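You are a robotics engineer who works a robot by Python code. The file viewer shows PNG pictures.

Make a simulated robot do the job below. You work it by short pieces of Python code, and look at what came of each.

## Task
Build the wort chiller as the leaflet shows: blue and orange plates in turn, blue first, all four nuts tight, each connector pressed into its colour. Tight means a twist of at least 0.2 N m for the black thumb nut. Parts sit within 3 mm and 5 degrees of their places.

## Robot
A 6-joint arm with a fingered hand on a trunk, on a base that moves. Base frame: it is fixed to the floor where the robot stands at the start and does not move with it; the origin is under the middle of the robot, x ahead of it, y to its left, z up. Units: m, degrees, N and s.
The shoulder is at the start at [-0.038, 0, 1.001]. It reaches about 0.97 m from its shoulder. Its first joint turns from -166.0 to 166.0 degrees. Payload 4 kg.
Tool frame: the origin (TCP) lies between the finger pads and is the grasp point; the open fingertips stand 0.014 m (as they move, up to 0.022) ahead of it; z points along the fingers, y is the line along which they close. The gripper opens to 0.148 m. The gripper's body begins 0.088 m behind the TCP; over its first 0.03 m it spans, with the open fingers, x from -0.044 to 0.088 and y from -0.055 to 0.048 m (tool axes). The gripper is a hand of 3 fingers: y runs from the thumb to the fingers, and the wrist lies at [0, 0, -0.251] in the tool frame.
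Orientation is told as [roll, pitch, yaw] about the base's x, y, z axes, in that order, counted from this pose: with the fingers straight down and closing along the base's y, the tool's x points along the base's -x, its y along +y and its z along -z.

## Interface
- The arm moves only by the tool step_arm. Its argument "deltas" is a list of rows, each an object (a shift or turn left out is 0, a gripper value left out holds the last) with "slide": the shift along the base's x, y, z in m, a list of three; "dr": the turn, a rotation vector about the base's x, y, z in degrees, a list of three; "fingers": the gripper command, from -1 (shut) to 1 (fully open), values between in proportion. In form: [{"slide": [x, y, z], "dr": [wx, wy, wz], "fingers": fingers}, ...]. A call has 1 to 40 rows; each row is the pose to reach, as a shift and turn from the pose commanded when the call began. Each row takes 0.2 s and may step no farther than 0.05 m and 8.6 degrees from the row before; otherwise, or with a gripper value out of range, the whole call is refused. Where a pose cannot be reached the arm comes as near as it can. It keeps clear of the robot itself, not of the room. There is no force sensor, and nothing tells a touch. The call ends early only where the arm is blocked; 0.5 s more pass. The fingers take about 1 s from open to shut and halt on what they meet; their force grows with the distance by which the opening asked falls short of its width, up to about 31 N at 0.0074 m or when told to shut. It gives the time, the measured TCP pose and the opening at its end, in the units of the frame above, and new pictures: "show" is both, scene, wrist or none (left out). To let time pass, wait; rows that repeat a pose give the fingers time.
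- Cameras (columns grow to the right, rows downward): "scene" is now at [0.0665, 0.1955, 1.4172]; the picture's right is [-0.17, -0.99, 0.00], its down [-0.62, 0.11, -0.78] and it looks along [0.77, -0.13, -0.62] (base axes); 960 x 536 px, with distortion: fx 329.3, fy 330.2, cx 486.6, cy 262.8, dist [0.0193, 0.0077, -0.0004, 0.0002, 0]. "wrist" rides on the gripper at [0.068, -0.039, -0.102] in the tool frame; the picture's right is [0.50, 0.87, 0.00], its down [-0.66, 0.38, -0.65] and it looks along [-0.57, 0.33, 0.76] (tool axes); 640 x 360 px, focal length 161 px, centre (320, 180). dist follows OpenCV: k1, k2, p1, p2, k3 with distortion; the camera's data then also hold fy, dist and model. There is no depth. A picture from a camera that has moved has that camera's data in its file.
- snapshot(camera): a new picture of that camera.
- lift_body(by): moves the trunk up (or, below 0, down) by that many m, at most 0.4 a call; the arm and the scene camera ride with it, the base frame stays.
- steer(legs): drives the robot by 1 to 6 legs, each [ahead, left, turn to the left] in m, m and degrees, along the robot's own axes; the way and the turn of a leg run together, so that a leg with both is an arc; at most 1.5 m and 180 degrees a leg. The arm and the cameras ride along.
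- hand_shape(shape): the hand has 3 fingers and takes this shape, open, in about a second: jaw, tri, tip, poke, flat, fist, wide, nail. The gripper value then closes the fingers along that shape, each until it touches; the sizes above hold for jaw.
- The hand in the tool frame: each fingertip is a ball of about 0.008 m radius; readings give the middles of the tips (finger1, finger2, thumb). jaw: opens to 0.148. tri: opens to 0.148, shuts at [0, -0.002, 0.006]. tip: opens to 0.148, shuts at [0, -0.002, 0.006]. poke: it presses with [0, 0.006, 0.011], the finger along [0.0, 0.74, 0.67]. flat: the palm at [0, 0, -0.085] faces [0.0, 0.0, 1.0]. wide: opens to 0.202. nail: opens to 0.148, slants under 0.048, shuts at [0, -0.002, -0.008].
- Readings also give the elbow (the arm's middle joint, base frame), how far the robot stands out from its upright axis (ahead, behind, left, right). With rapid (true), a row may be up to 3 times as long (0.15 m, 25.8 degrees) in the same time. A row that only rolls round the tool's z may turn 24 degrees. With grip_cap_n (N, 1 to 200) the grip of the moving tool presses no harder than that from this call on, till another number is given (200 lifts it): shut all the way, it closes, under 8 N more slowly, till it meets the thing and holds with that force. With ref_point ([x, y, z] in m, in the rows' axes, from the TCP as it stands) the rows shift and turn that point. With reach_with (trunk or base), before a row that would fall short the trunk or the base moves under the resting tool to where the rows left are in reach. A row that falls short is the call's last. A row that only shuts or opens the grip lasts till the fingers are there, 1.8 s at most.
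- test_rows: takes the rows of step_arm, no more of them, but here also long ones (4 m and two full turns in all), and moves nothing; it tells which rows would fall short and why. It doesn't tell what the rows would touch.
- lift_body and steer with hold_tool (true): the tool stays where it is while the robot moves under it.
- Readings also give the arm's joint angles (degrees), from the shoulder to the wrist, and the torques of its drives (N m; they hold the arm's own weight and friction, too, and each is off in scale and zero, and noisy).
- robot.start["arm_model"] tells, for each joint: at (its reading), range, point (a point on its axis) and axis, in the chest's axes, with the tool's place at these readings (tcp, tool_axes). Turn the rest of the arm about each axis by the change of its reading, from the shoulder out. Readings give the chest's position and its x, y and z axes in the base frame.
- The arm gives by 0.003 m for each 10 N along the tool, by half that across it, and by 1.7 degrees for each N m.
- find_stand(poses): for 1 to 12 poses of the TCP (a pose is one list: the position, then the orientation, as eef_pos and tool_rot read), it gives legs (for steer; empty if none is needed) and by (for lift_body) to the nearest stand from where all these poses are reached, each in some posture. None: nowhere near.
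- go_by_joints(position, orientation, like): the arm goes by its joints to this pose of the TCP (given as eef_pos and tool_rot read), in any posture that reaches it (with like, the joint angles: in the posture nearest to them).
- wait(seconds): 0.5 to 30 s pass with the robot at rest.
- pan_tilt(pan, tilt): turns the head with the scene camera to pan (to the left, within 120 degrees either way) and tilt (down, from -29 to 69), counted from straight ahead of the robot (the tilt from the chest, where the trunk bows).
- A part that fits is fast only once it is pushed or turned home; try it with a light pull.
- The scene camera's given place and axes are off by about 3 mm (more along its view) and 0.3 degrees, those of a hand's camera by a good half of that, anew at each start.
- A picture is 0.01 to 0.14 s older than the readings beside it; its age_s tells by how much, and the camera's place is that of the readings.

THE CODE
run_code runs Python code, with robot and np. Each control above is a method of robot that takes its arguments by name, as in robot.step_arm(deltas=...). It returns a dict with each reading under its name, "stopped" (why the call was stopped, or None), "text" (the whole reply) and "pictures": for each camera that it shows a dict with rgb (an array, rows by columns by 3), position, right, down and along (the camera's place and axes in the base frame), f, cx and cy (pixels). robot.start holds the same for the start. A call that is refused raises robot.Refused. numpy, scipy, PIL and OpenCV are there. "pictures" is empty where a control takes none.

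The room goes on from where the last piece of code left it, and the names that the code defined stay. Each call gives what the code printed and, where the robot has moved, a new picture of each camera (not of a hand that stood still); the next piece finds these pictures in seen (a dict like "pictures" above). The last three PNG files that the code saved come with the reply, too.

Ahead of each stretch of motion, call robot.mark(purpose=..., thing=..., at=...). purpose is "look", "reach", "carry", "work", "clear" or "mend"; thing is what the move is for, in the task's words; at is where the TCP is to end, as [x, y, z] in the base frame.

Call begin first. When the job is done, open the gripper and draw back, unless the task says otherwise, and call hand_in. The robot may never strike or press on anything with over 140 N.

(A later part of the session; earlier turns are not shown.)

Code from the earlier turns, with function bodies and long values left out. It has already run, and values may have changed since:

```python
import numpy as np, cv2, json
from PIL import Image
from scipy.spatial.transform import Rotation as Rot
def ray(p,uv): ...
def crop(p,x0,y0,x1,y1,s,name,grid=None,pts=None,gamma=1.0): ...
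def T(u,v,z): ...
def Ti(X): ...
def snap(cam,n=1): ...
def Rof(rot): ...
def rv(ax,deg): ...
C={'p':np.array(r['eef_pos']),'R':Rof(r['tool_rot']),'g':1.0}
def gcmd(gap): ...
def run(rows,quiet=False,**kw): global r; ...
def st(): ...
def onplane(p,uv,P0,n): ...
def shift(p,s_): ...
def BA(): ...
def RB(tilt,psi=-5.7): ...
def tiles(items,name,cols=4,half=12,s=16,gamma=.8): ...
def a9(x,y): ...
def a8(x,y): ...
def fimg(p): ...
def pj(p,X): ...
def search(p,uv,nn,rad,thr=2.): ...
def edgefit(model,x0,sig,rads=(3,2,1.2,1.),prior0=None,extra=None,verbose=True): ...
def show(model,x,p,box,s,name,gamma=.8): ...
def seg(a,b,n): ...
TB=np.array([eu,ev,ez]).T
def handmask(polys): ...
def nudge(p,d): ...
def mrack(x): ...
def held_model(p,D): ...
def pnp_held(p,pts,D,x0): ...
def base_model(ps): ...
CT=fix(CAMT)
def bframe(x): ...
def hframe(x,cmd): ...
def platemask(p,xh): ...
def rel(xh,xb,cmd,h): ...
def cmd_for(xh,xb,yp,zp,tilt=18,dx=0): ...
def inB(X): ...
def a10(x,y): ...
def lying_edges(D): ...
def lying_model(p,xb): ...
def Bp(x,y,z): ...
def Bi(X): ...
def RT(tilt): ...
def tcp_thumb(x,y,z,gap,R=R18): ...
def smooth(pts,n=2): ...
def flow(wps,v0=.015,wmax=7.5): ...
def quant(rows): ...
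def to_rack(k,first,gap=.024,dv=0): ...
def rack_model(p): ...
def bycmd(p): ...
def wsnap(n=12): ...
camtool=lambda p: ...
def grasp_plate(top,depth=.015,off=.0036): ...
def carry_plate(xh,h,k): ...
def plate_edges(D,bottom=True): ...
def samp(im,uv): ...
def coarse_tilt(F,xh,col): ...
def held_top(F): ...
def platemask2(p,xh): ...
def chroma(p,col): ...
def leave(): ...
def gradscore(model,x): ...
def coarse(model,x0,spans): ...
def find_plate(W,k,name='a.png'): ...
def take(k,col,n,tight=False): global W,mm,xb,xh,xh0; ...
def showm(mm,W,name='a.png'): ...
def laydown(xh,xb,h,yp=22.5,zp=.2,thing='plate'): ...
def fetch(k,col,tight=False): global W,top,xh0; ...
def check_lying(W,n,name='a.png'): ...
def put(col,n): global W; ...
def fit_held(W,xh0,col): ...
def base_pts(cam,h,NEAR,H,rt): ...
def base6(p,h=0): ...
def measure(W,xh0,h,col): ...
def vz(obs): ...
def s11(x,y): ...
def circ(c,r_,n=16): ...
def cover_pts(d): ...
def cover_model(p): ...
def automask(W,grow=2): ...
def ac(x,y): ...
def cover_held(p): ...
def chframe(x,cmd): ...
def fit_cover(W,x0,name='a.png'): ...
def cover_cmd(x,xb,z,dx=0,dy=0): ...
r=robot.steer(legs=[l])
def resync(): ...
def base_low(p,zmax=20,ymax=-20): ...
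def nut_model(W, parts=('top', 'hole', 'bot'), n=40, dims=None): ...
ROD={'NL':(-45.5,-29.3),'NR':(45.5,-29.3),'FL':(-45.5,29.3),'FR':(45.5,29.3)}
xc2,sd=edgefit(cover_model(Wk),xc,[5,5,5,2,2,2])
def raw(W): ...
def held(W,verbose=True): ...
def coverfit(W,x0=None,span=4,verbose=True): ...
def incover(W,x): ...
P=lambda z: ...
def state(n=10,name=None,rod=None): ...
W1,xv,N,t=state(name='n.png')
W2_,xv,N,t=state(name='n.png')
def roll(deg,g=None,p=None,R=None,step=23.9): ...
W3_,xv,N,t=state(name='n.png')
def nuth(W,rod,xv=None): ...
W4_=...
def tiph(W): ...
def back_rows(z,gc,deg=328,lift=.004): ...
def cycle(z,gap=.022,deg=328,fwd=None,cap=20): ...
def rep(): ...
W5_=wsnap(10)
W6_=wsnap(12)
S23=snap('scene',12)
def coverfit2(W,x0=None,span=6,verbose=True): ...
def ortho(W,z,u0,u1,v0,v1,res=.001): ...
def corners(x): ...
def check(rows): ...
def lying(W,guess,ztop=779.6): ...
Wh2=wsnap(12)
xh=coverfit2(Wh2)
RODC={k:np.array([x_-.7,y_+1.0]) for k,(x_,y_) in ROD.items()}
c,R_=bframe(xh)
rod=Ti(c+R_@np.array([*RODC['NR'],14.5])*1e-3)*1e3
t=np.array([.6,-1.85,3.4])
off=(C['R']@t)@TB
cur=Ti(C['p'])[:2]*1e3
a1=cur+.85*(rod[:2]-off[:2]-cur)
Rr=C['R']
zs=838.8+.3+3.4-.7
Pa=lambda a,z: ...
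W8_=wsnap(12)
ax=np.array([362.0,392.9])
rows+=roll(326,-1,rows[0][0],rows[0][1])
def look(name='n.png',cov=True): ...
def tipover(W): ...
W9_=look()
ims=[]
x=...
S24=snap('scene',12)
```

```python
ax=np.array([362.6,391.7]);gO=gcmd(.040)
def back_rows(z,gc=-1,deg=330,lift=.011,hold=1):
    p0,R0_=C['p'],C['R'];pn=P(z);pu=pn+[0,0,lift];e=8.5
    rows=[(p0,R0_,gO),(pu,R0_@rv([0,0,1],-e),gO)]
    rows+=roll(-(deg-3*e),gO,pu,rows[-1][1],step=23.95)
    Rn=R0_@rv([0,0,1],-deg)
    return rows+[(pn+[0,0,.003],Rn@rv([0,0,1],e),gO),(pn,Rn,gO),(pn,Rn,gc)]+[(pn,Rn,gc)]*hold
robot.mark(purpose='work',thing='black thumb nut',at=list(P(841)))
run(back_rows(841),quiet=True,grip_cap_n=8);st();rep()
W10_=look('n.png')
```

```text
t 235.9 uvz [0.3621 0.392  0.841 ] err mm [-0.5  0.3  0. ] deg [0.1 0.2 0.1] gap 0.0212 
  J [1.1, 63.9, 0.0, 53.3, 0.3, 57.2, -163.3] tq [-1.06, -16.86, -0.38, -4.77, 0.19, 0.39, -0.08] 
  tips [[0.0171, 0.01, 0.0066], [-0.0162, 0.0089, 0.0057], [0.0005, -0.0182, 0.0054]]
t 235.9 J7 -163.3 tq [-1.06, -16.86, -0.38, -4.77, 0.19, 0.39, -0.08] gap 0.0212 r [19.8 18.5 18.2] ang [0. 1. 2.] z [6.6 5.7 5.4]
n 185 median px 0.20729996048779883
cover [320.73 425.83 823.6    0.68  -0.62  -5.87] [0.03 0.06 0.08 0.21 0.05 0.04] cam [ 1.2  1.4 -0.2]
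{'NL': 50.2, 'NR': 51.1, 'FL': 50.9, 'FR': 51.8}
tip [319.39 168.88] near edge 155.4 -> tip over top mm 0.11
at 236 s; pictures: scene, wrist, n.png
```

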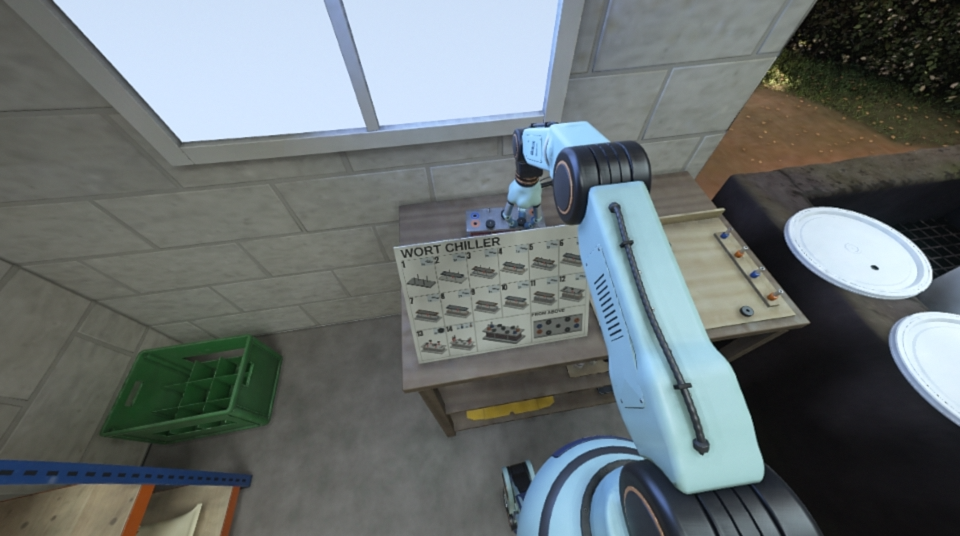

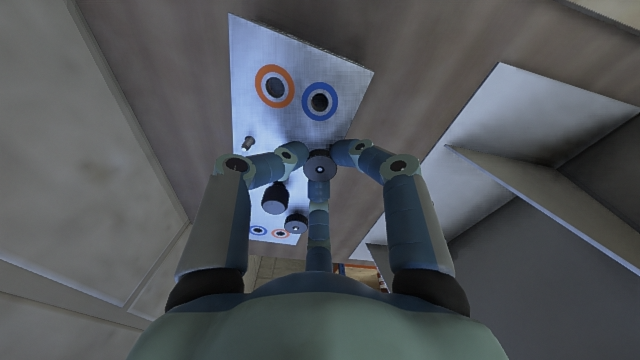

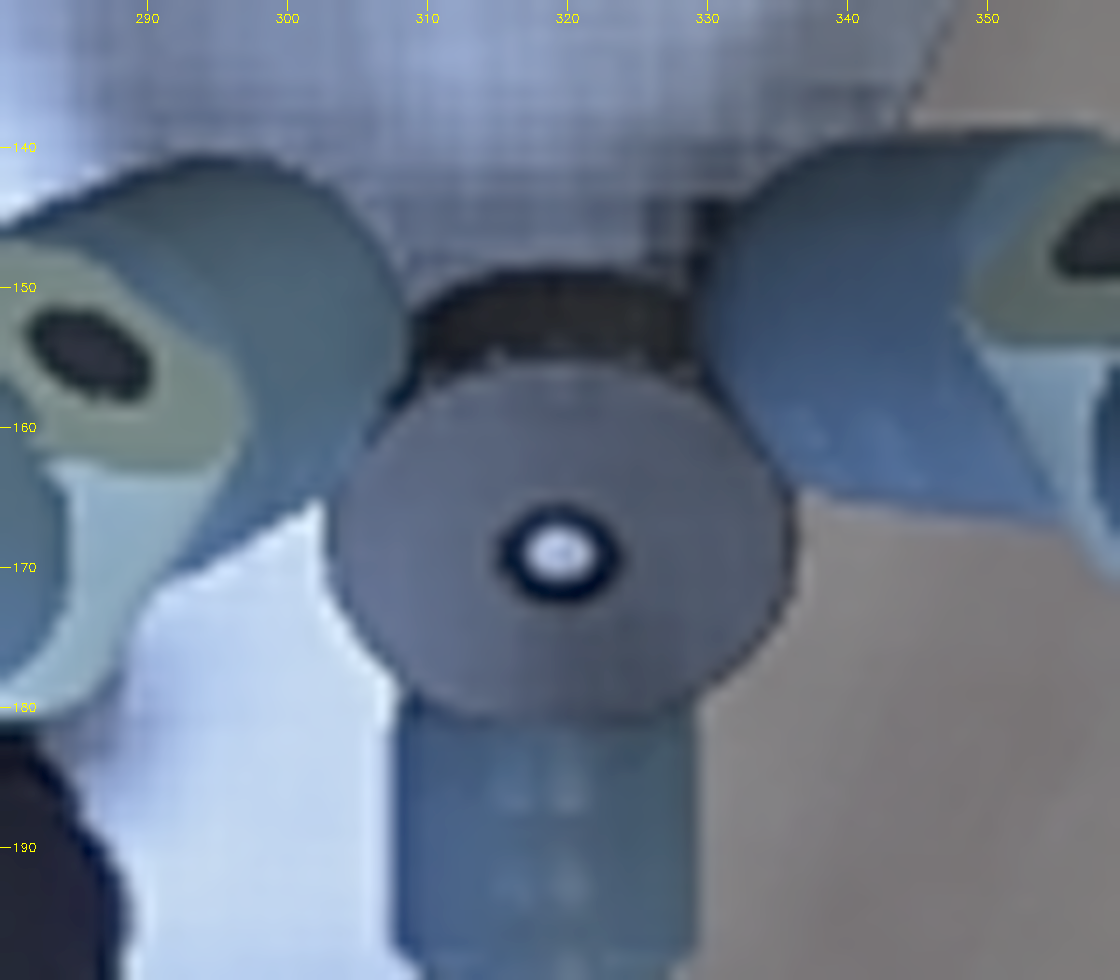

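```python
run(roll(168),quiet=True);st();rep()
W11_=look(None);_=crop(W11_,280,100,420,210,11,'n.png',grid=10,gamma=.7)
```

```text
t 238.1 uvz [0.3623 0.3917 0.8416] err mm [-0.3  0.   0.6] deg [0.4 0.3 0.6] gap 0.0211 
  J [1.1, 63.4, 0.0, 54.5, 0.5, 56.1, 4.2] tq [0.32, -17.97, -0.32, -6.75, 0.07, -0.66, 0.37] 
  tips [[0.0165, 0.0065, 0.0061], [-0.0158, 0.0107, 0.0054], [0.0001, -0.0161, 0.0068]]
t 238.1 J7 4.2 tq [0.32, -17.97, -0.32, -6.75, 0.07, -0.66, 0.37] gap 0.0211 r [17.7 19.1 16.1] ang [-8. -4.  0.] z [6.1 5.4 6.8]
n 105 median px 0.13116169464239605
cover [322.52 425.89 823.31  -0.07  -0.61  -5.96] [0.08 0.06 0.1  0.13 0.08 0.06] cam [ 0.5 -1.2  1.3]
{'NL': 50.3, 'NR': 51.2, 'FL': 50.2, 'FR': 51.2}
tip [318.93 170.48] near edge 156.3 -> tip over top mm 1.03
at 238 s; pictures: scene, wrist, n.png
```

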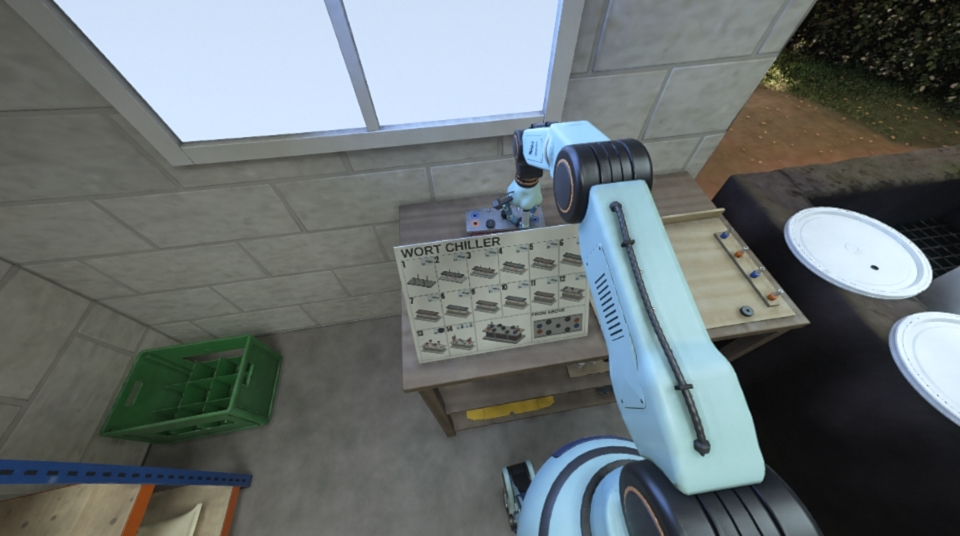

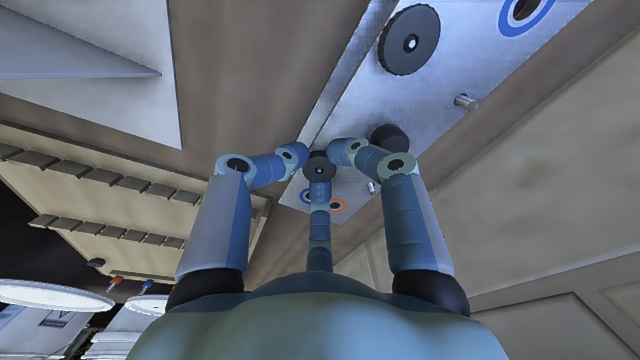

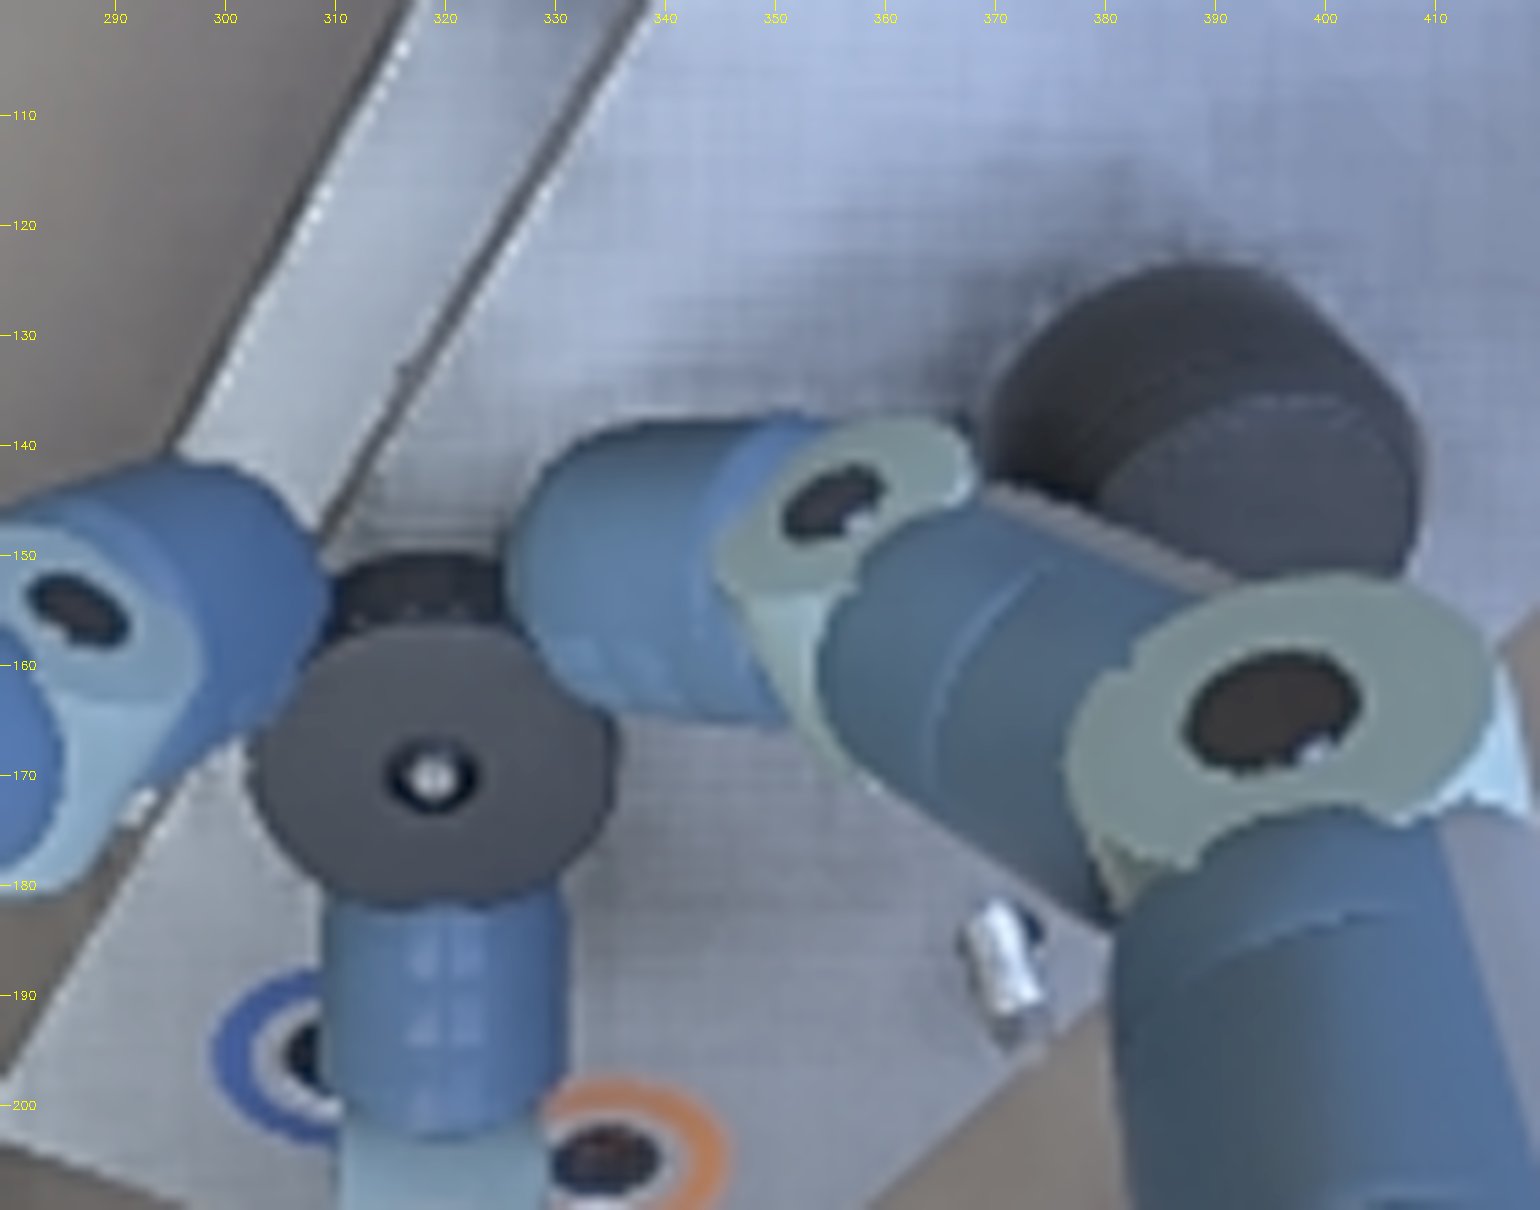

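```python
for i in range(2):
    run(roll(16,step=8.2),quiet=True);rep();print('  yaw err',Rot.from_matrix(Rof(r['tool_rot'])@C['R'].T).as_rotvec(degrees=True)[2].round(2))
    W12_=wsnap(12);print('  tip over',tipover(W12_))
a=crop(W11_,295,140,345,190,18,None,grid=5,gamma=.55);b=crop(W12_,295,140,345,190,18,None,grid=5,gamma=.55);Image.fromarray(np.hstack([a,b])).save('n.png')
```

```text
t 238.9 J7 20.5 tq [1.25, -17.72, -0.25, -6.32, -0.57, -0.29, -0.13] gap 0.0216 r [17.1 19.8 17.9] ang [6. 6. 1.] z [5.6 6.  5.3]
  yaw err 0.3
  tip over 0.57
t 239.6 J7 37.1 tq [1.34, -17.69, -0.31, -5.37, -0.32, 0.02, -0.04] gap 0.0209 r [17.5 19.8 17.9] ang [6. 6. 1.] z [6.1 6.  5.3]
  yaw err 0.2
  tip over 0.7
at 240 s; pictures: scene, wrist, n.png
```

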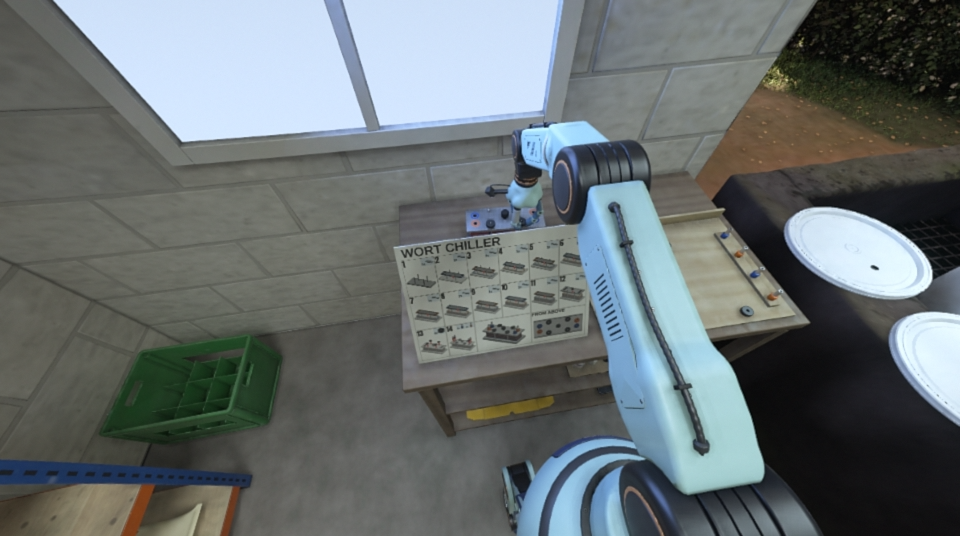

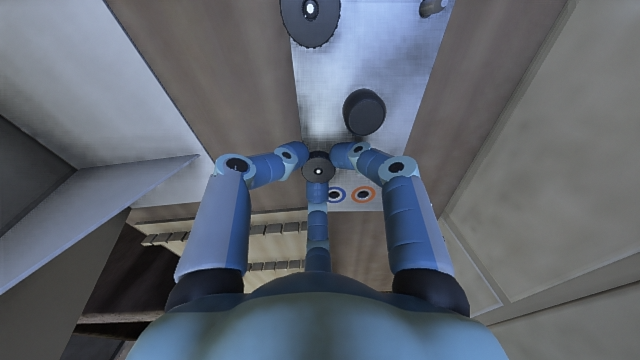

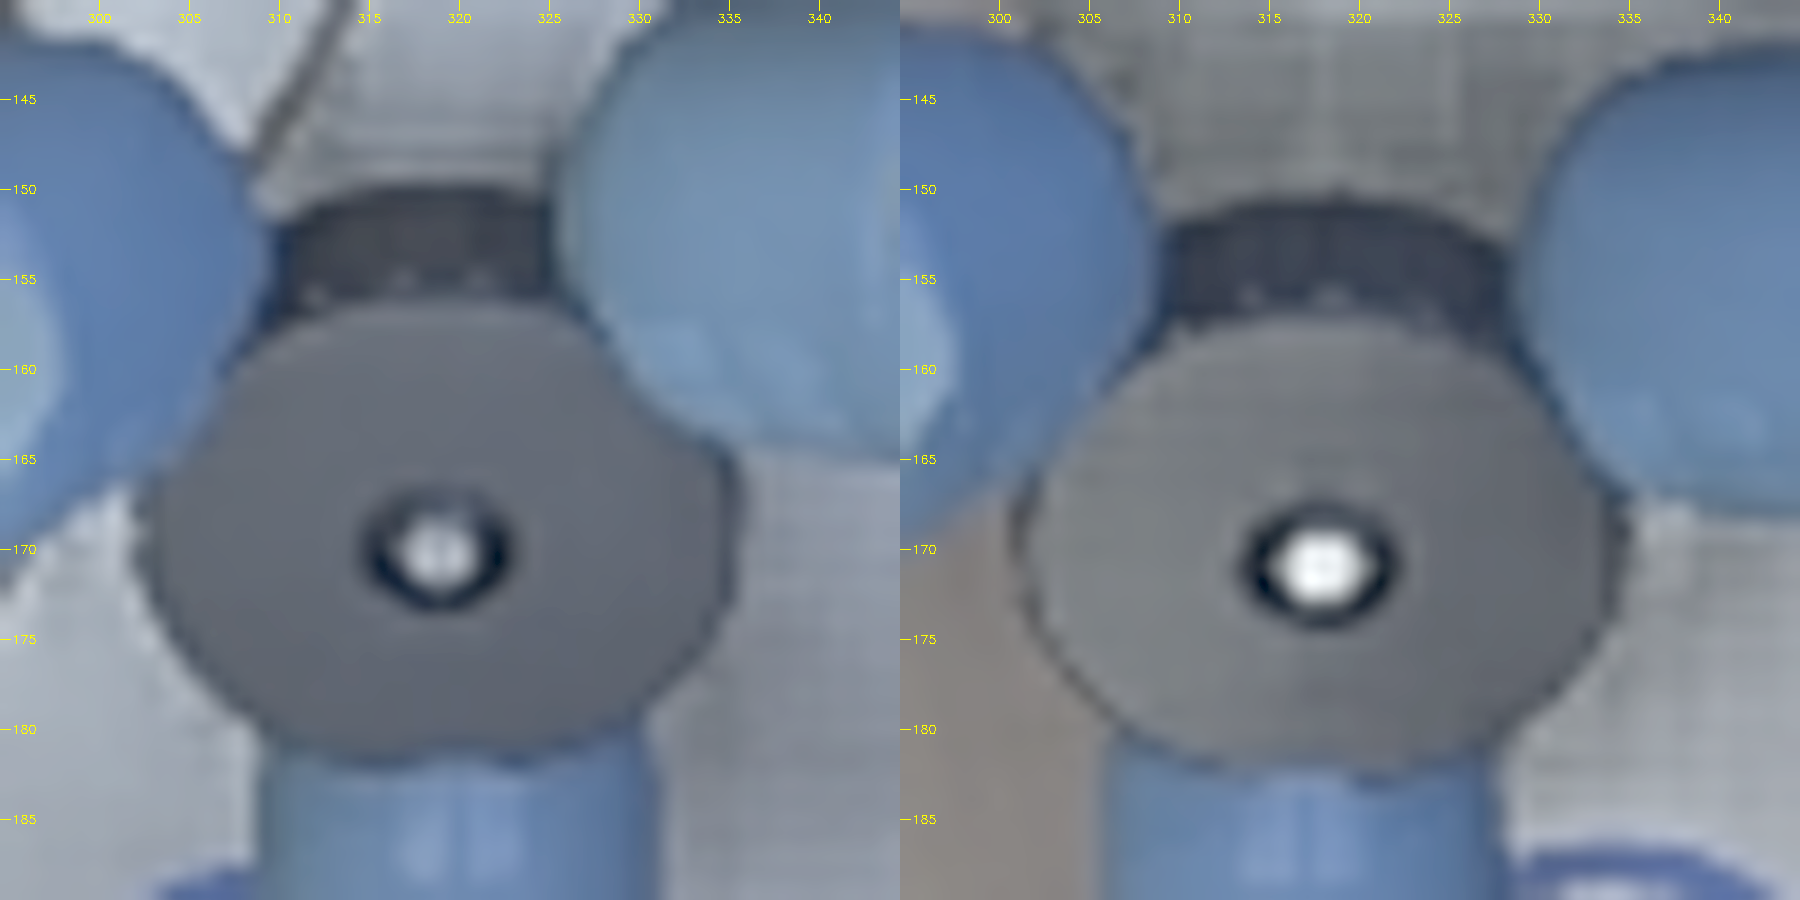

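```python
def intool(W):
    q=dict(W);q.update({k:CT[k] for k in ('position','right','down','along')});return q
for W_,dj,kn,ang in [(W11_,(355.2,145.3),(395.2,164.2),24)]:
    x=coverfit2(W_,verbose=False);c,R_=bframe(x);pt,Rt=W_['cmd'];K=Rt.T@(c+R_@[0,0,.025]-pt)*1e3
    print('knob top in tool',K.round(1),np.hypot(*K[:2]).round(1),np.degrees(np.arctan2(K[1],K[0])).round(1))
    for ang in (24,27,30):
        d=np.array([np.cos(np.radians(ang)),np.sin(np.radians(ang)),0]);n=np.array([d[1],-d[0],0])
        base=np.array([np.cos(np.radians(30)),np.sin(np.radians(30)),0])*.035
        for nm,uv,w in [('dj',dj,.009),('kn',kn,.0105)]:
            X=onplane(CT,uv,base+n*w,n)-n*w;print(ang,nm,(X*1e3).round(1),'rho',round(np.hypot(*X[:2])*1e3,1))
    Q_=incover(W_,x);pts=[]
    for h,rr in [(25,10.2),(23.5,11.5),(19,11.5),(0,8.5)]: pts+=list(pj(Q_,circ([0,0,h*1e-3],rr*1e-3,24)[0]))
    a=crop(W_,340,110,430,180,10,None,pts=pts,gamma=.6)
x=coverfit2(W12_,verbose=False);Q_=incover(W12_,x);pts=[]
for h,rr in [(25,10.2),(23.5,11.5),(19,11.5),(0,8.5)]: pts+=list(pj(Q_,circ([0,0,h*1e-3],rr*1e-3,24)[0]))
b=crop(W12_,320,80,410,150,10,None,pts=pts,gamma=.6)
c_=crop(W10_,240,160,330,230,10,None,gamma=.5);d_=crop(S24,485,200,530,235,20,None,gamma=.6)
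Image.fromarray(np.vstack([np.hstack([a,b]),np.hstack([c_,d_])])).save('n.png')
```

```text
knob top in tool [43.7 29.8 -7.3] 52.9 34.3
24 dj [31.1 17.8 -4.4] rho 35.8
24 kn [ 44.5  23.8 -40.2] rho 50.5
27 dj [30.6 17.7 -4.3] rho 35.4
27 kn [ 43.8  24.4 -39.3] rho 50.1
30 dj [30.2 17.5 -4.3] rho 34.9
30 kn [ 43.   24.8 -38.5] rho 49.7
at 240 s; pictures: n.png
```

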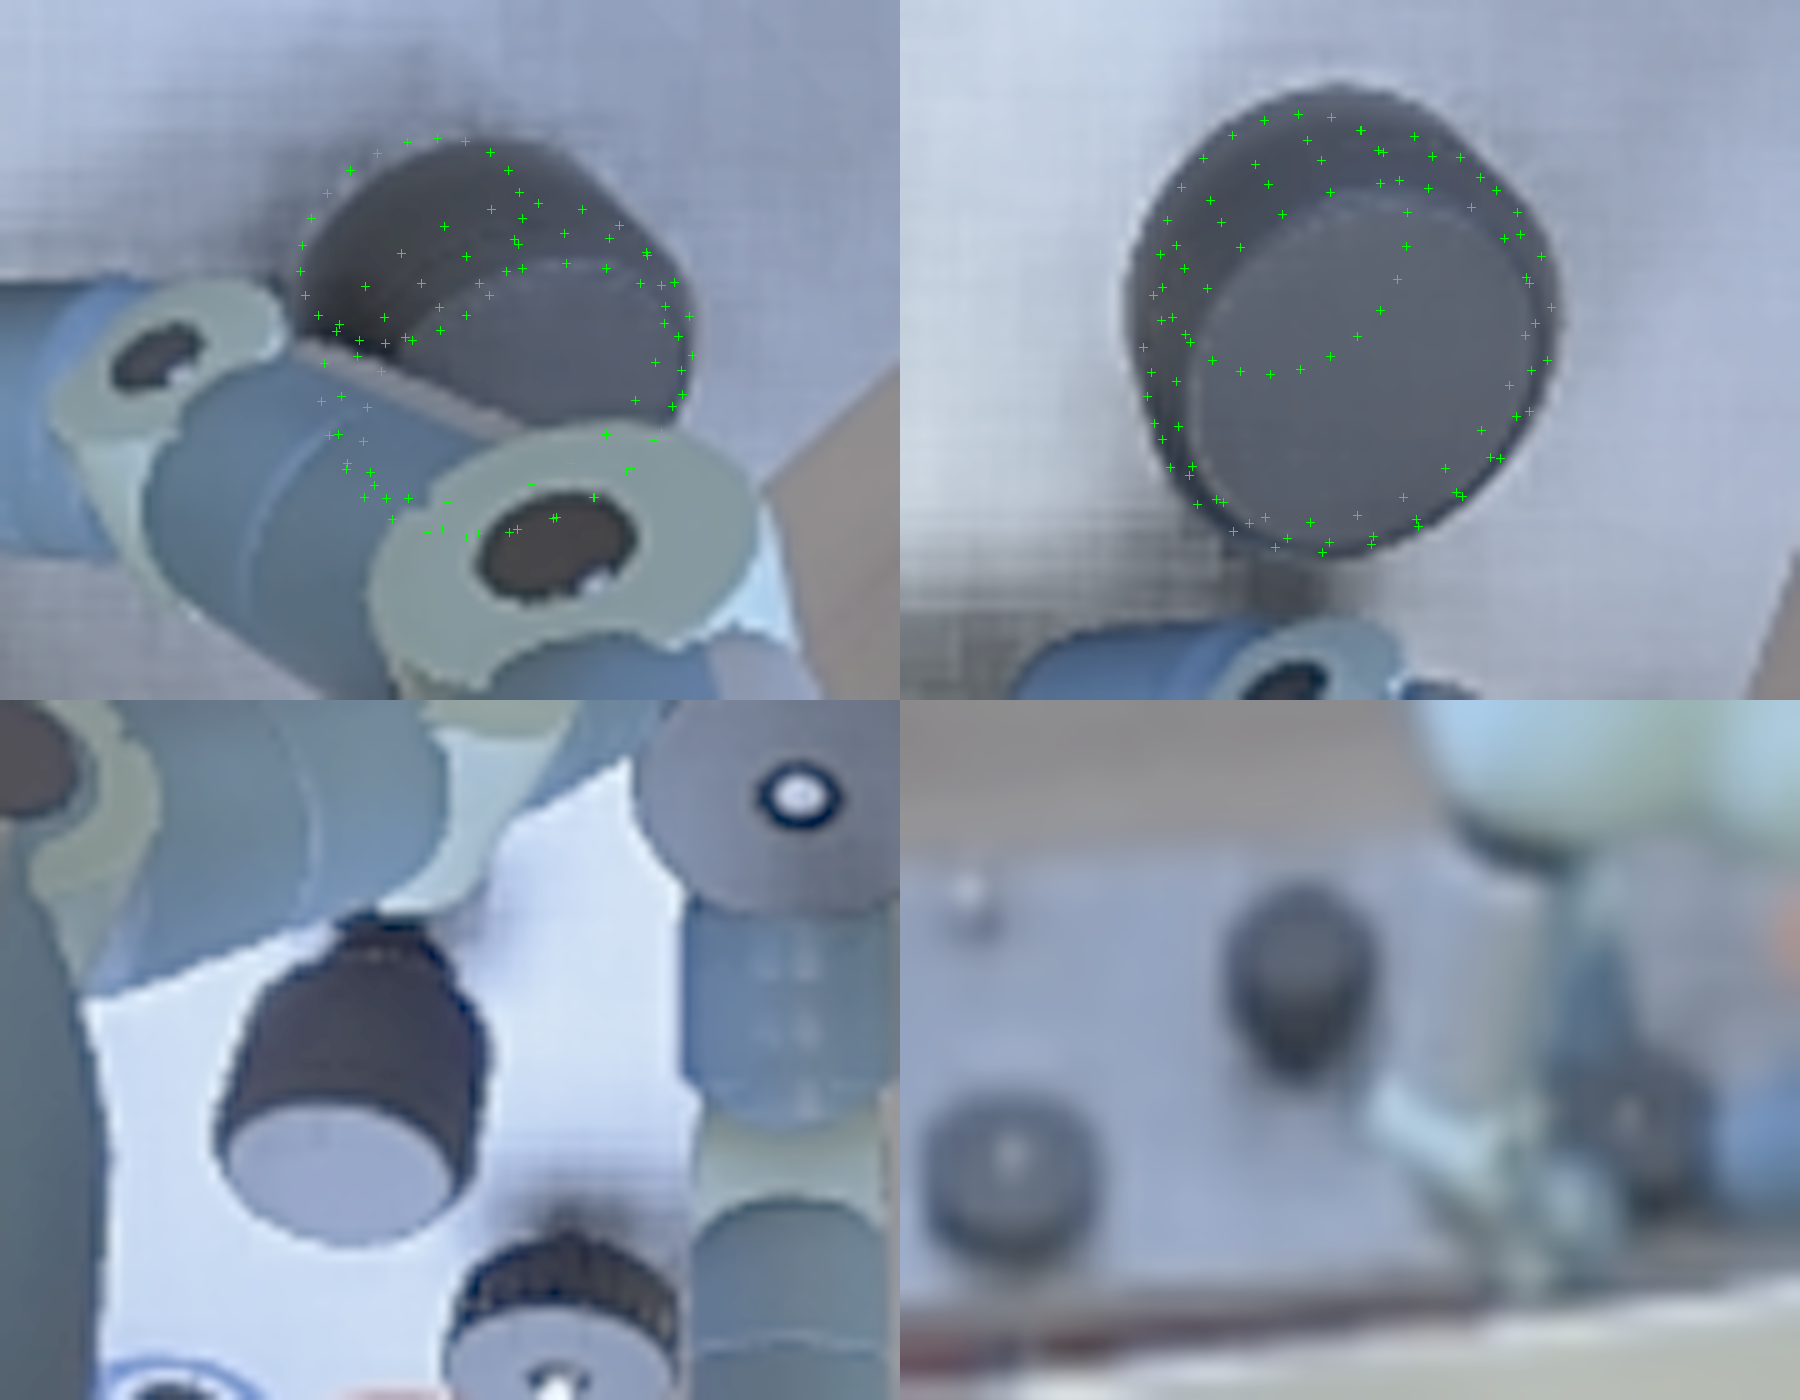

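```python
gT=gcmd(.008);gO=gcmd(.040)
rows=roll(64);p0,R0_=rows[-1][0],rows[-1][1]
rows+=[(p0,R0_,gO),(P(850),R0_@rv([0,0,1],-4),gO),(P(859),R0_@rv([0,0,1],-12),gO)]
tot=37.1+64+166
mid=roll(-(tot-12-16),gO,P(859),rows[-1][1]);mid=[(a,b,gO if i<1 else gT) for i,(a,b,_) in enumerate(mid)]
Rn=R0_@rv([0,0,1],-tot)
rows+=mid+[(P(855),Rn@rv([0,0,1],8),gT),(P(851.5),Rn,gT),(P(848.7),Rn,gT)]
robot.mark(purpose='work',thing='black thumb nut',at=list(P(848.7)))
run(rows,quiet=True);st();rep();W13_=wsnap(12);_=crop(W13_,280,120,360,200,12,'n.png',grid=10,gamma=.6)
```

```text
t 244.6 uvz [0.3623 0.3913 0.8572] err mm [-0.3 -0.4  8.5] deg [0.2 0.1 0.5] gap 0.0089 
  J [1.2, 62.3, 0.0, 54.2, 0.4, 57.6, -166.7] tq [0.74, -12.05, -0.34, -3.38, -0.34, -0.43, -0.15] 
  tips [[0.0097, 0.0061, 0.0058], [-0.0103, 0.0044, 0.0046], [-0.0004, -0.0123, 0.0063]]
t 244.6 J7 -166.7 tq [0.74, -12.05, -0.34, -3.38, -0.34, -0.43, -0.15] gap 0.0089 r [11.5 11.2 12.3] ang [ 2.  7. -2.] z [5.8 4.6 6.3]
at 245 s; pictures: scene, wrist, n.png
```

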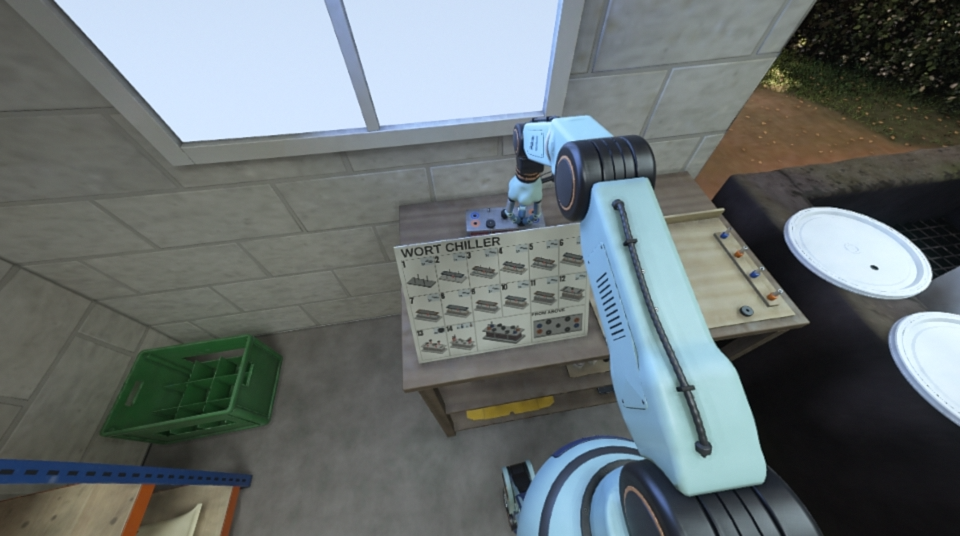

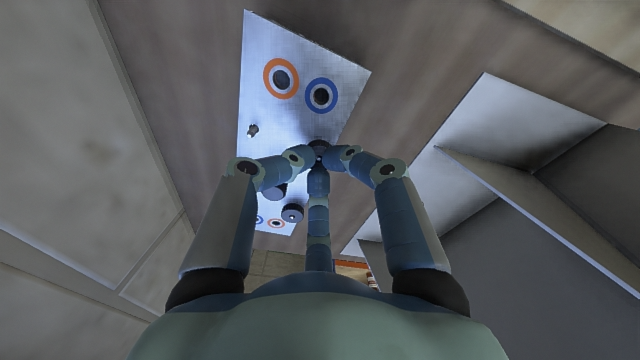

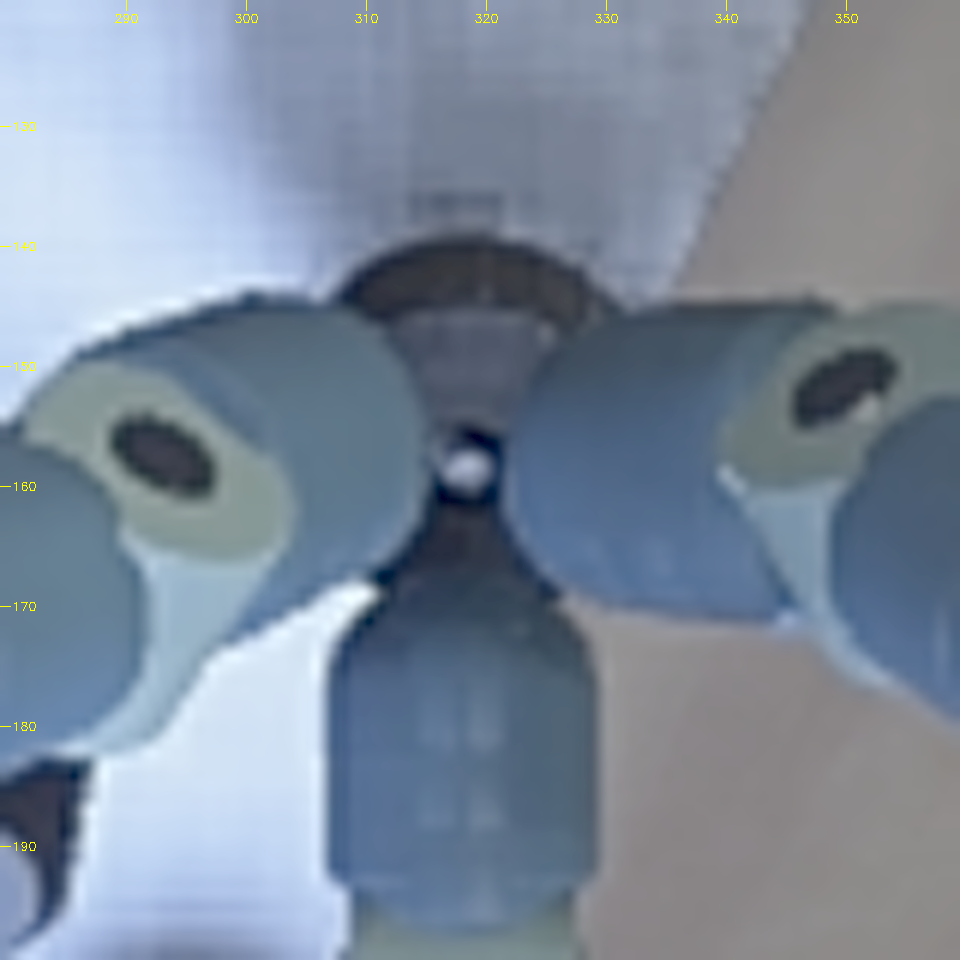

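```python
x=coverfit2(W13_,np.array(xc2)+[0,0,-9,0,0,0]);c,R_=bframe(x);pt,Rt=W13_['cmd'];print('tcp in cover',R_.T@(pt-c)*1e3)
for W_ in (W10_,W13_):
    x=coverfit2(W_,np.array(xc2)+[0,0,-9*(W_ is W13_),0,0,0],verbose=False);c,R_=bframe(x);print('tcp in cover',R_.T@(W_['cmd'][0]-c)*1e3)
for uv in [(318.3,158.2),(319.39,168.88)]:
    d=ray(CT,uv);o=CT['position'];s=-(o[:2]@d[:2])/(d[:2]@d[:2]);print((o+s*d)*1e3)
pts=[]
for tp in r['fingertips']:
    v=np.array(tp)-CT['position'];v/=np.linalg.norm(v);e1=np.cross(v,[0,1,.3]);e1/=np.linalg.norm(e1);e2=np.cross(v,e1);an=np.arange(24)*np.pi/12
    pts+=list(pj(CT,np.array(tp)+.008*(np.cos(an)[:,None]*e1+np.sin(an)[:,None]*e2)))
a=crop(W13_,280,125,360,195,11,None,grid=10,gamma=.5,pts=pts)
S25=snap('scene',16);b=crop(S25,505,195,545,230,22,None,gamma=.7)
Image.fromarray(np.hstack([a,b])).save('n.png')
```

```text
n 173 median px 0.16350290929643588
cover [320.88 427.38 817.12  -0.04  -0.65  -5.93] [0.04 0.06 0.09 0.25 0.07 0.04] cam [1.5 0.7 8.1]
tcp in cover [ 45.5452 -31.1972  31.0374]
tcp in cover [ 45.3317 -29.4621  17.2655]
tcp in cover [ 45.5452 -31.1972  31.0374]
[ 0.4011  0.7075 18.5149]
[0.8895 1.5252 2.8647]
at 245 s; pictures: n.png
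```

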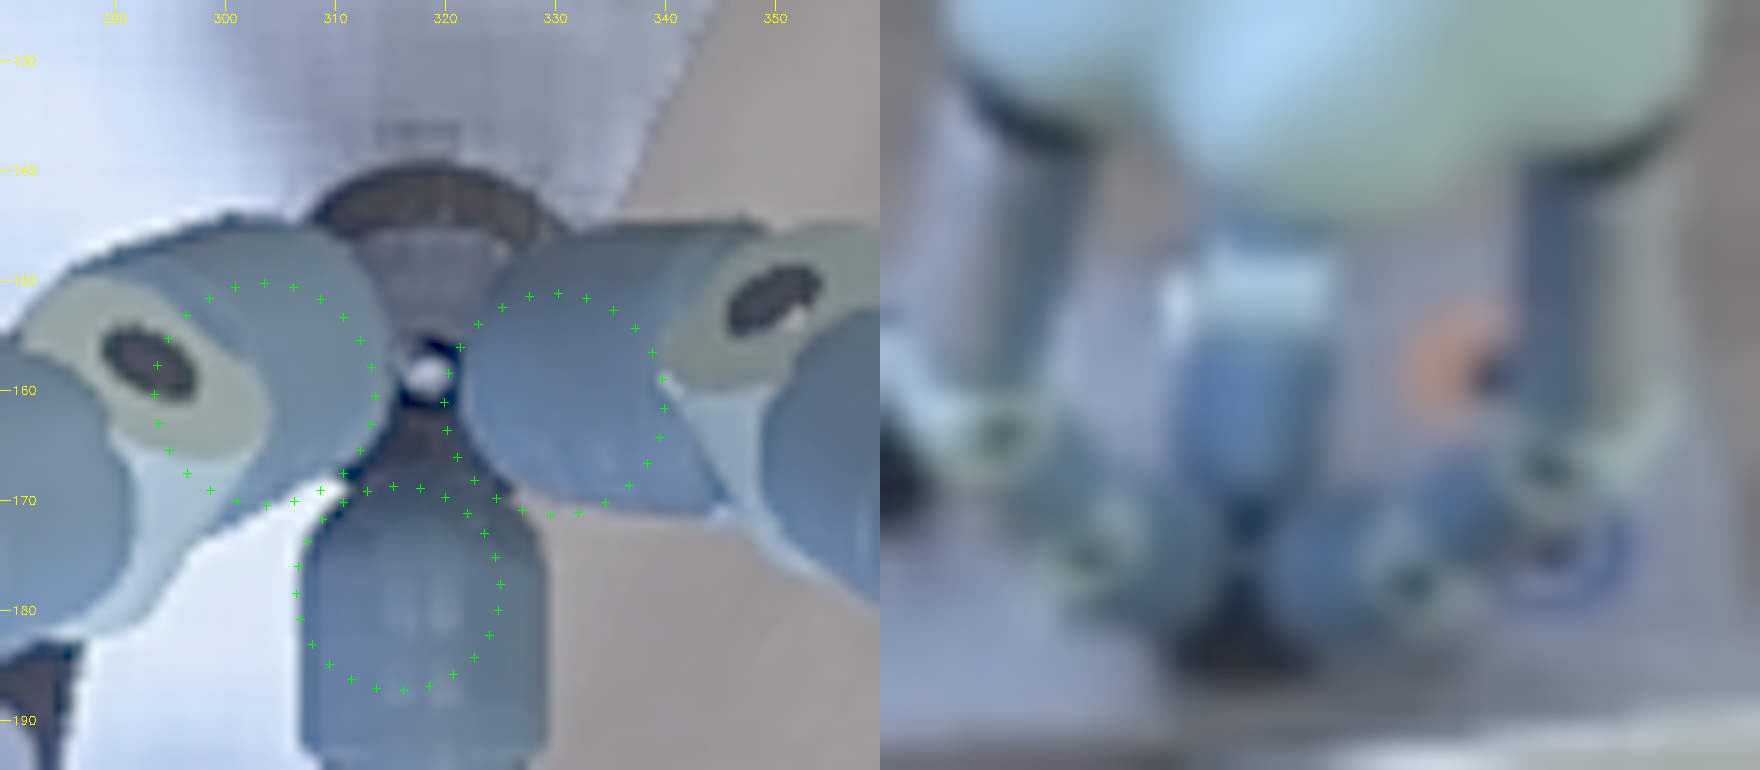

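```python
def tipedge(W,guess=(318.5,158.5)):
    g_=W['f32'].mean(2);gx,gy=int(round(guess[0])),int(round(guess[1]));sub=cv2.GaussianBlur(g_,(0,0),1.)[gy-4:gy+5,gx-3:gx+4]-cv2.GaussianBlur(g_,(0,0),3.)[gy-4:gy+5,gx-3:gx+4]
    iy,ix=np.unravel_index(sub.argmax(),sub.shape);iy+=gy-4;ix+=gx-3
    pa=g_[iy-3:iy+4,ix-2:ix+3];w=np.clip(pa-(pa.max()+pa.min())/2,0,None);yy,xx=np.mgrid[-3:4,-2:3]
    tip=np.array([ix+(w*xx).sum()/w.sum(),iy+(w*yy).sum()/w.sum()])
    col=cv2.resize(g_[iy-26:iy+1,ix-2:ix+3].mean(1)[:,None],None,fx=1,fy=20,interpolation=cv2.INTER_CUBIC)[:,0];d=np.diff(col)
    i=np.argmax(d[170:320])+170;e1=iy-26+(i+1)/20-.5;j=np.argmin(d[20:i-40])+20;e0=iy-26+(j+1)/20-.5
    return tip.round(2),round(e1,2),round(e0,2),round(tip[1]-e1,2),round(tip[1]-e0,2)
print(tipedge(W13_))
run(roll(332),quiet=True);st();rep();W14_=wsnap(16);print(tipedge(W14_))
x=coverfit2(W14_,np.array(xc2)+[0,0,-9,0,0,0]);c,R_=bframe(x);print('tcp in cover',R_.T@(W14_['cmd'][0]-c)*1e3)
Image.fromarray(np.hstack([crop(w,295,130,345,180,18,None,grid=5,gamma=.55) for w in (W13_,W14_)])).save('n.png')
```

```text
(array([318.26, 158.48]), np.float64(145.35), np.float64(139.0), np.float64(13.13), np.float64(19.48))
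t 247.9 uvz [0.3636 0.3934 0.856 ] err mm [1.  1.7 7.3] deg [-0.2 -0.   0.6] gap 0.0089 
  J [1.1, 62.9, 0.0, 53.1, -0.1, 58.6, 165.4] tq [-1.56, -11.82, -0.33, -3.12, 0.23, -0.65, -0.05] 
  tips [[0.0102, 0.0071, 0.0055], [-0.009, 0.0058, 0.0058], [-0.0004, -0.0123, 0.0063]]
t 247.9 J7 165.4 tq [-1.56, -11.82, -0.33, -3.12, 0.23, -0.65, -0.05] gap 0.0089 r [12.4 10.7 12.3] ang [ 5. -3. -2.] z [5.5 5.8 6.3]
(array([318.05, 159.34]), np.float64(145.55), np.float64(137.25), np.float64(13.79), np.float64(22.09))
n 162 median px 0.14383111797257594
cover [319.78 427.11 818.24   1.53  -0.12  -6.23] [0.03 0.03 0.11 0.29 0.08 0.03] cam [-0.6  2.   6.1]
tcp in cover [ 46.4765 -29.7376  31.1645]
at 248 s; pictures: scene, wrist, n.png
```

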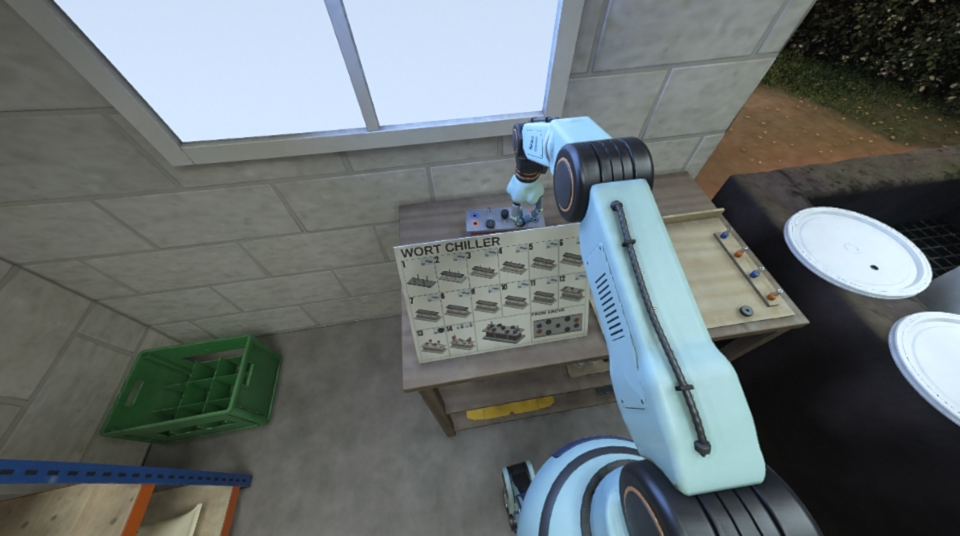

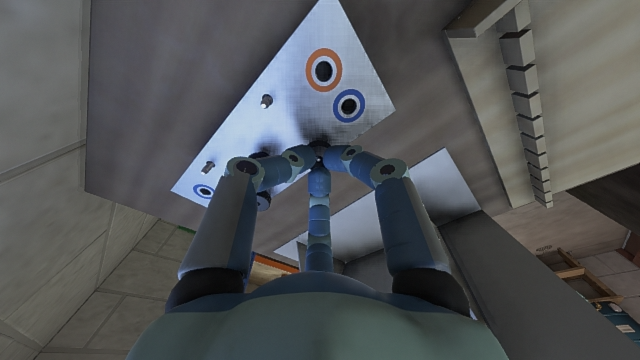

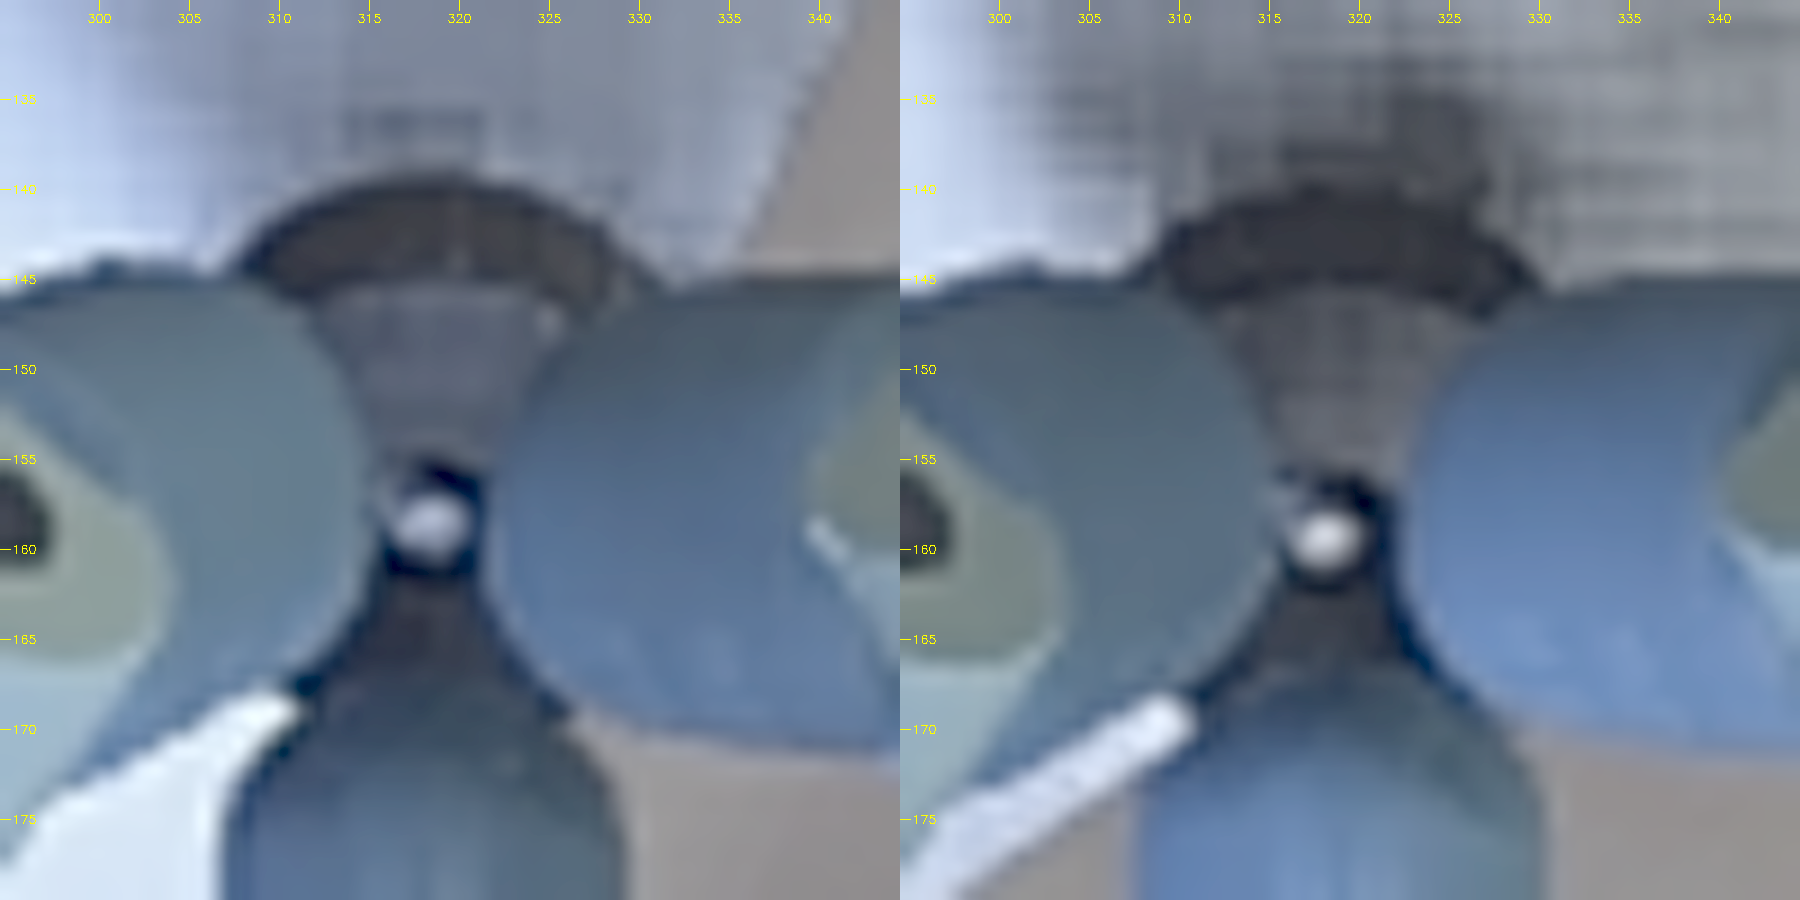

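```python
def spin(zc,deg=332,fwd=None,press=6.5,gt=gT):
    """zc: height at which the tips touch; lift, unwind, press, turn"""
    R0_=C['R'];e=8.5;up=P(zc+4)
    rows=[(P(zc+3),R0_,gt),(up,R0_@rv([0,0,1],-e),gt)]
    rows+=roll(-(deg-2*e),gt,up,rows[-1][1],step=23.95);Rn=R0_@rv([0,0,1],-deg);pn=P(zc-press)
    rows+=[(P(zc+1),Rn,gt),(pn,Rn,gt)]
    rows+=roll(deg if fwd is None else fwd,gt,pn,Rn)
    run(rows,quiet=True);W=wsnap(16);te=tipedge(W)
    print('t',r['time'],'z',round(r['eef_pos'][2]*1e3,1),'cam',camtool(W),'J7',r['joint angles'][6],'tq',r['joint torques'],'tip-edge',te[3],te[0])
    return W,te[3]
robot.mark(purpose='work',thing='black thumb nut',at=list(P(848)))
last=13.79;zc=855.5;Ws=[]
for i in range(2):
    W_,d=spin(zc);Ws.append(W_);zc-=.9
    if d-last<.3 or r['joint torques'][6]>.0: break
    last=d
Image.fromarray(np.hstack([crop(w,295,130,345,180,18,None,grid=5,gamma=.55) for w in Ws])).save('n.png')
```

```text
t 254.8 z 854.6 cam [0.1 1.  7.7] J7 165.4 tq [-1.83, -12.07, -0.34, -2.85, 0.37, 0.18, 0.01] tip-edge 14.03 [317.95 160.63]
at 255 s; pictures: scene, wrist, n.png
```

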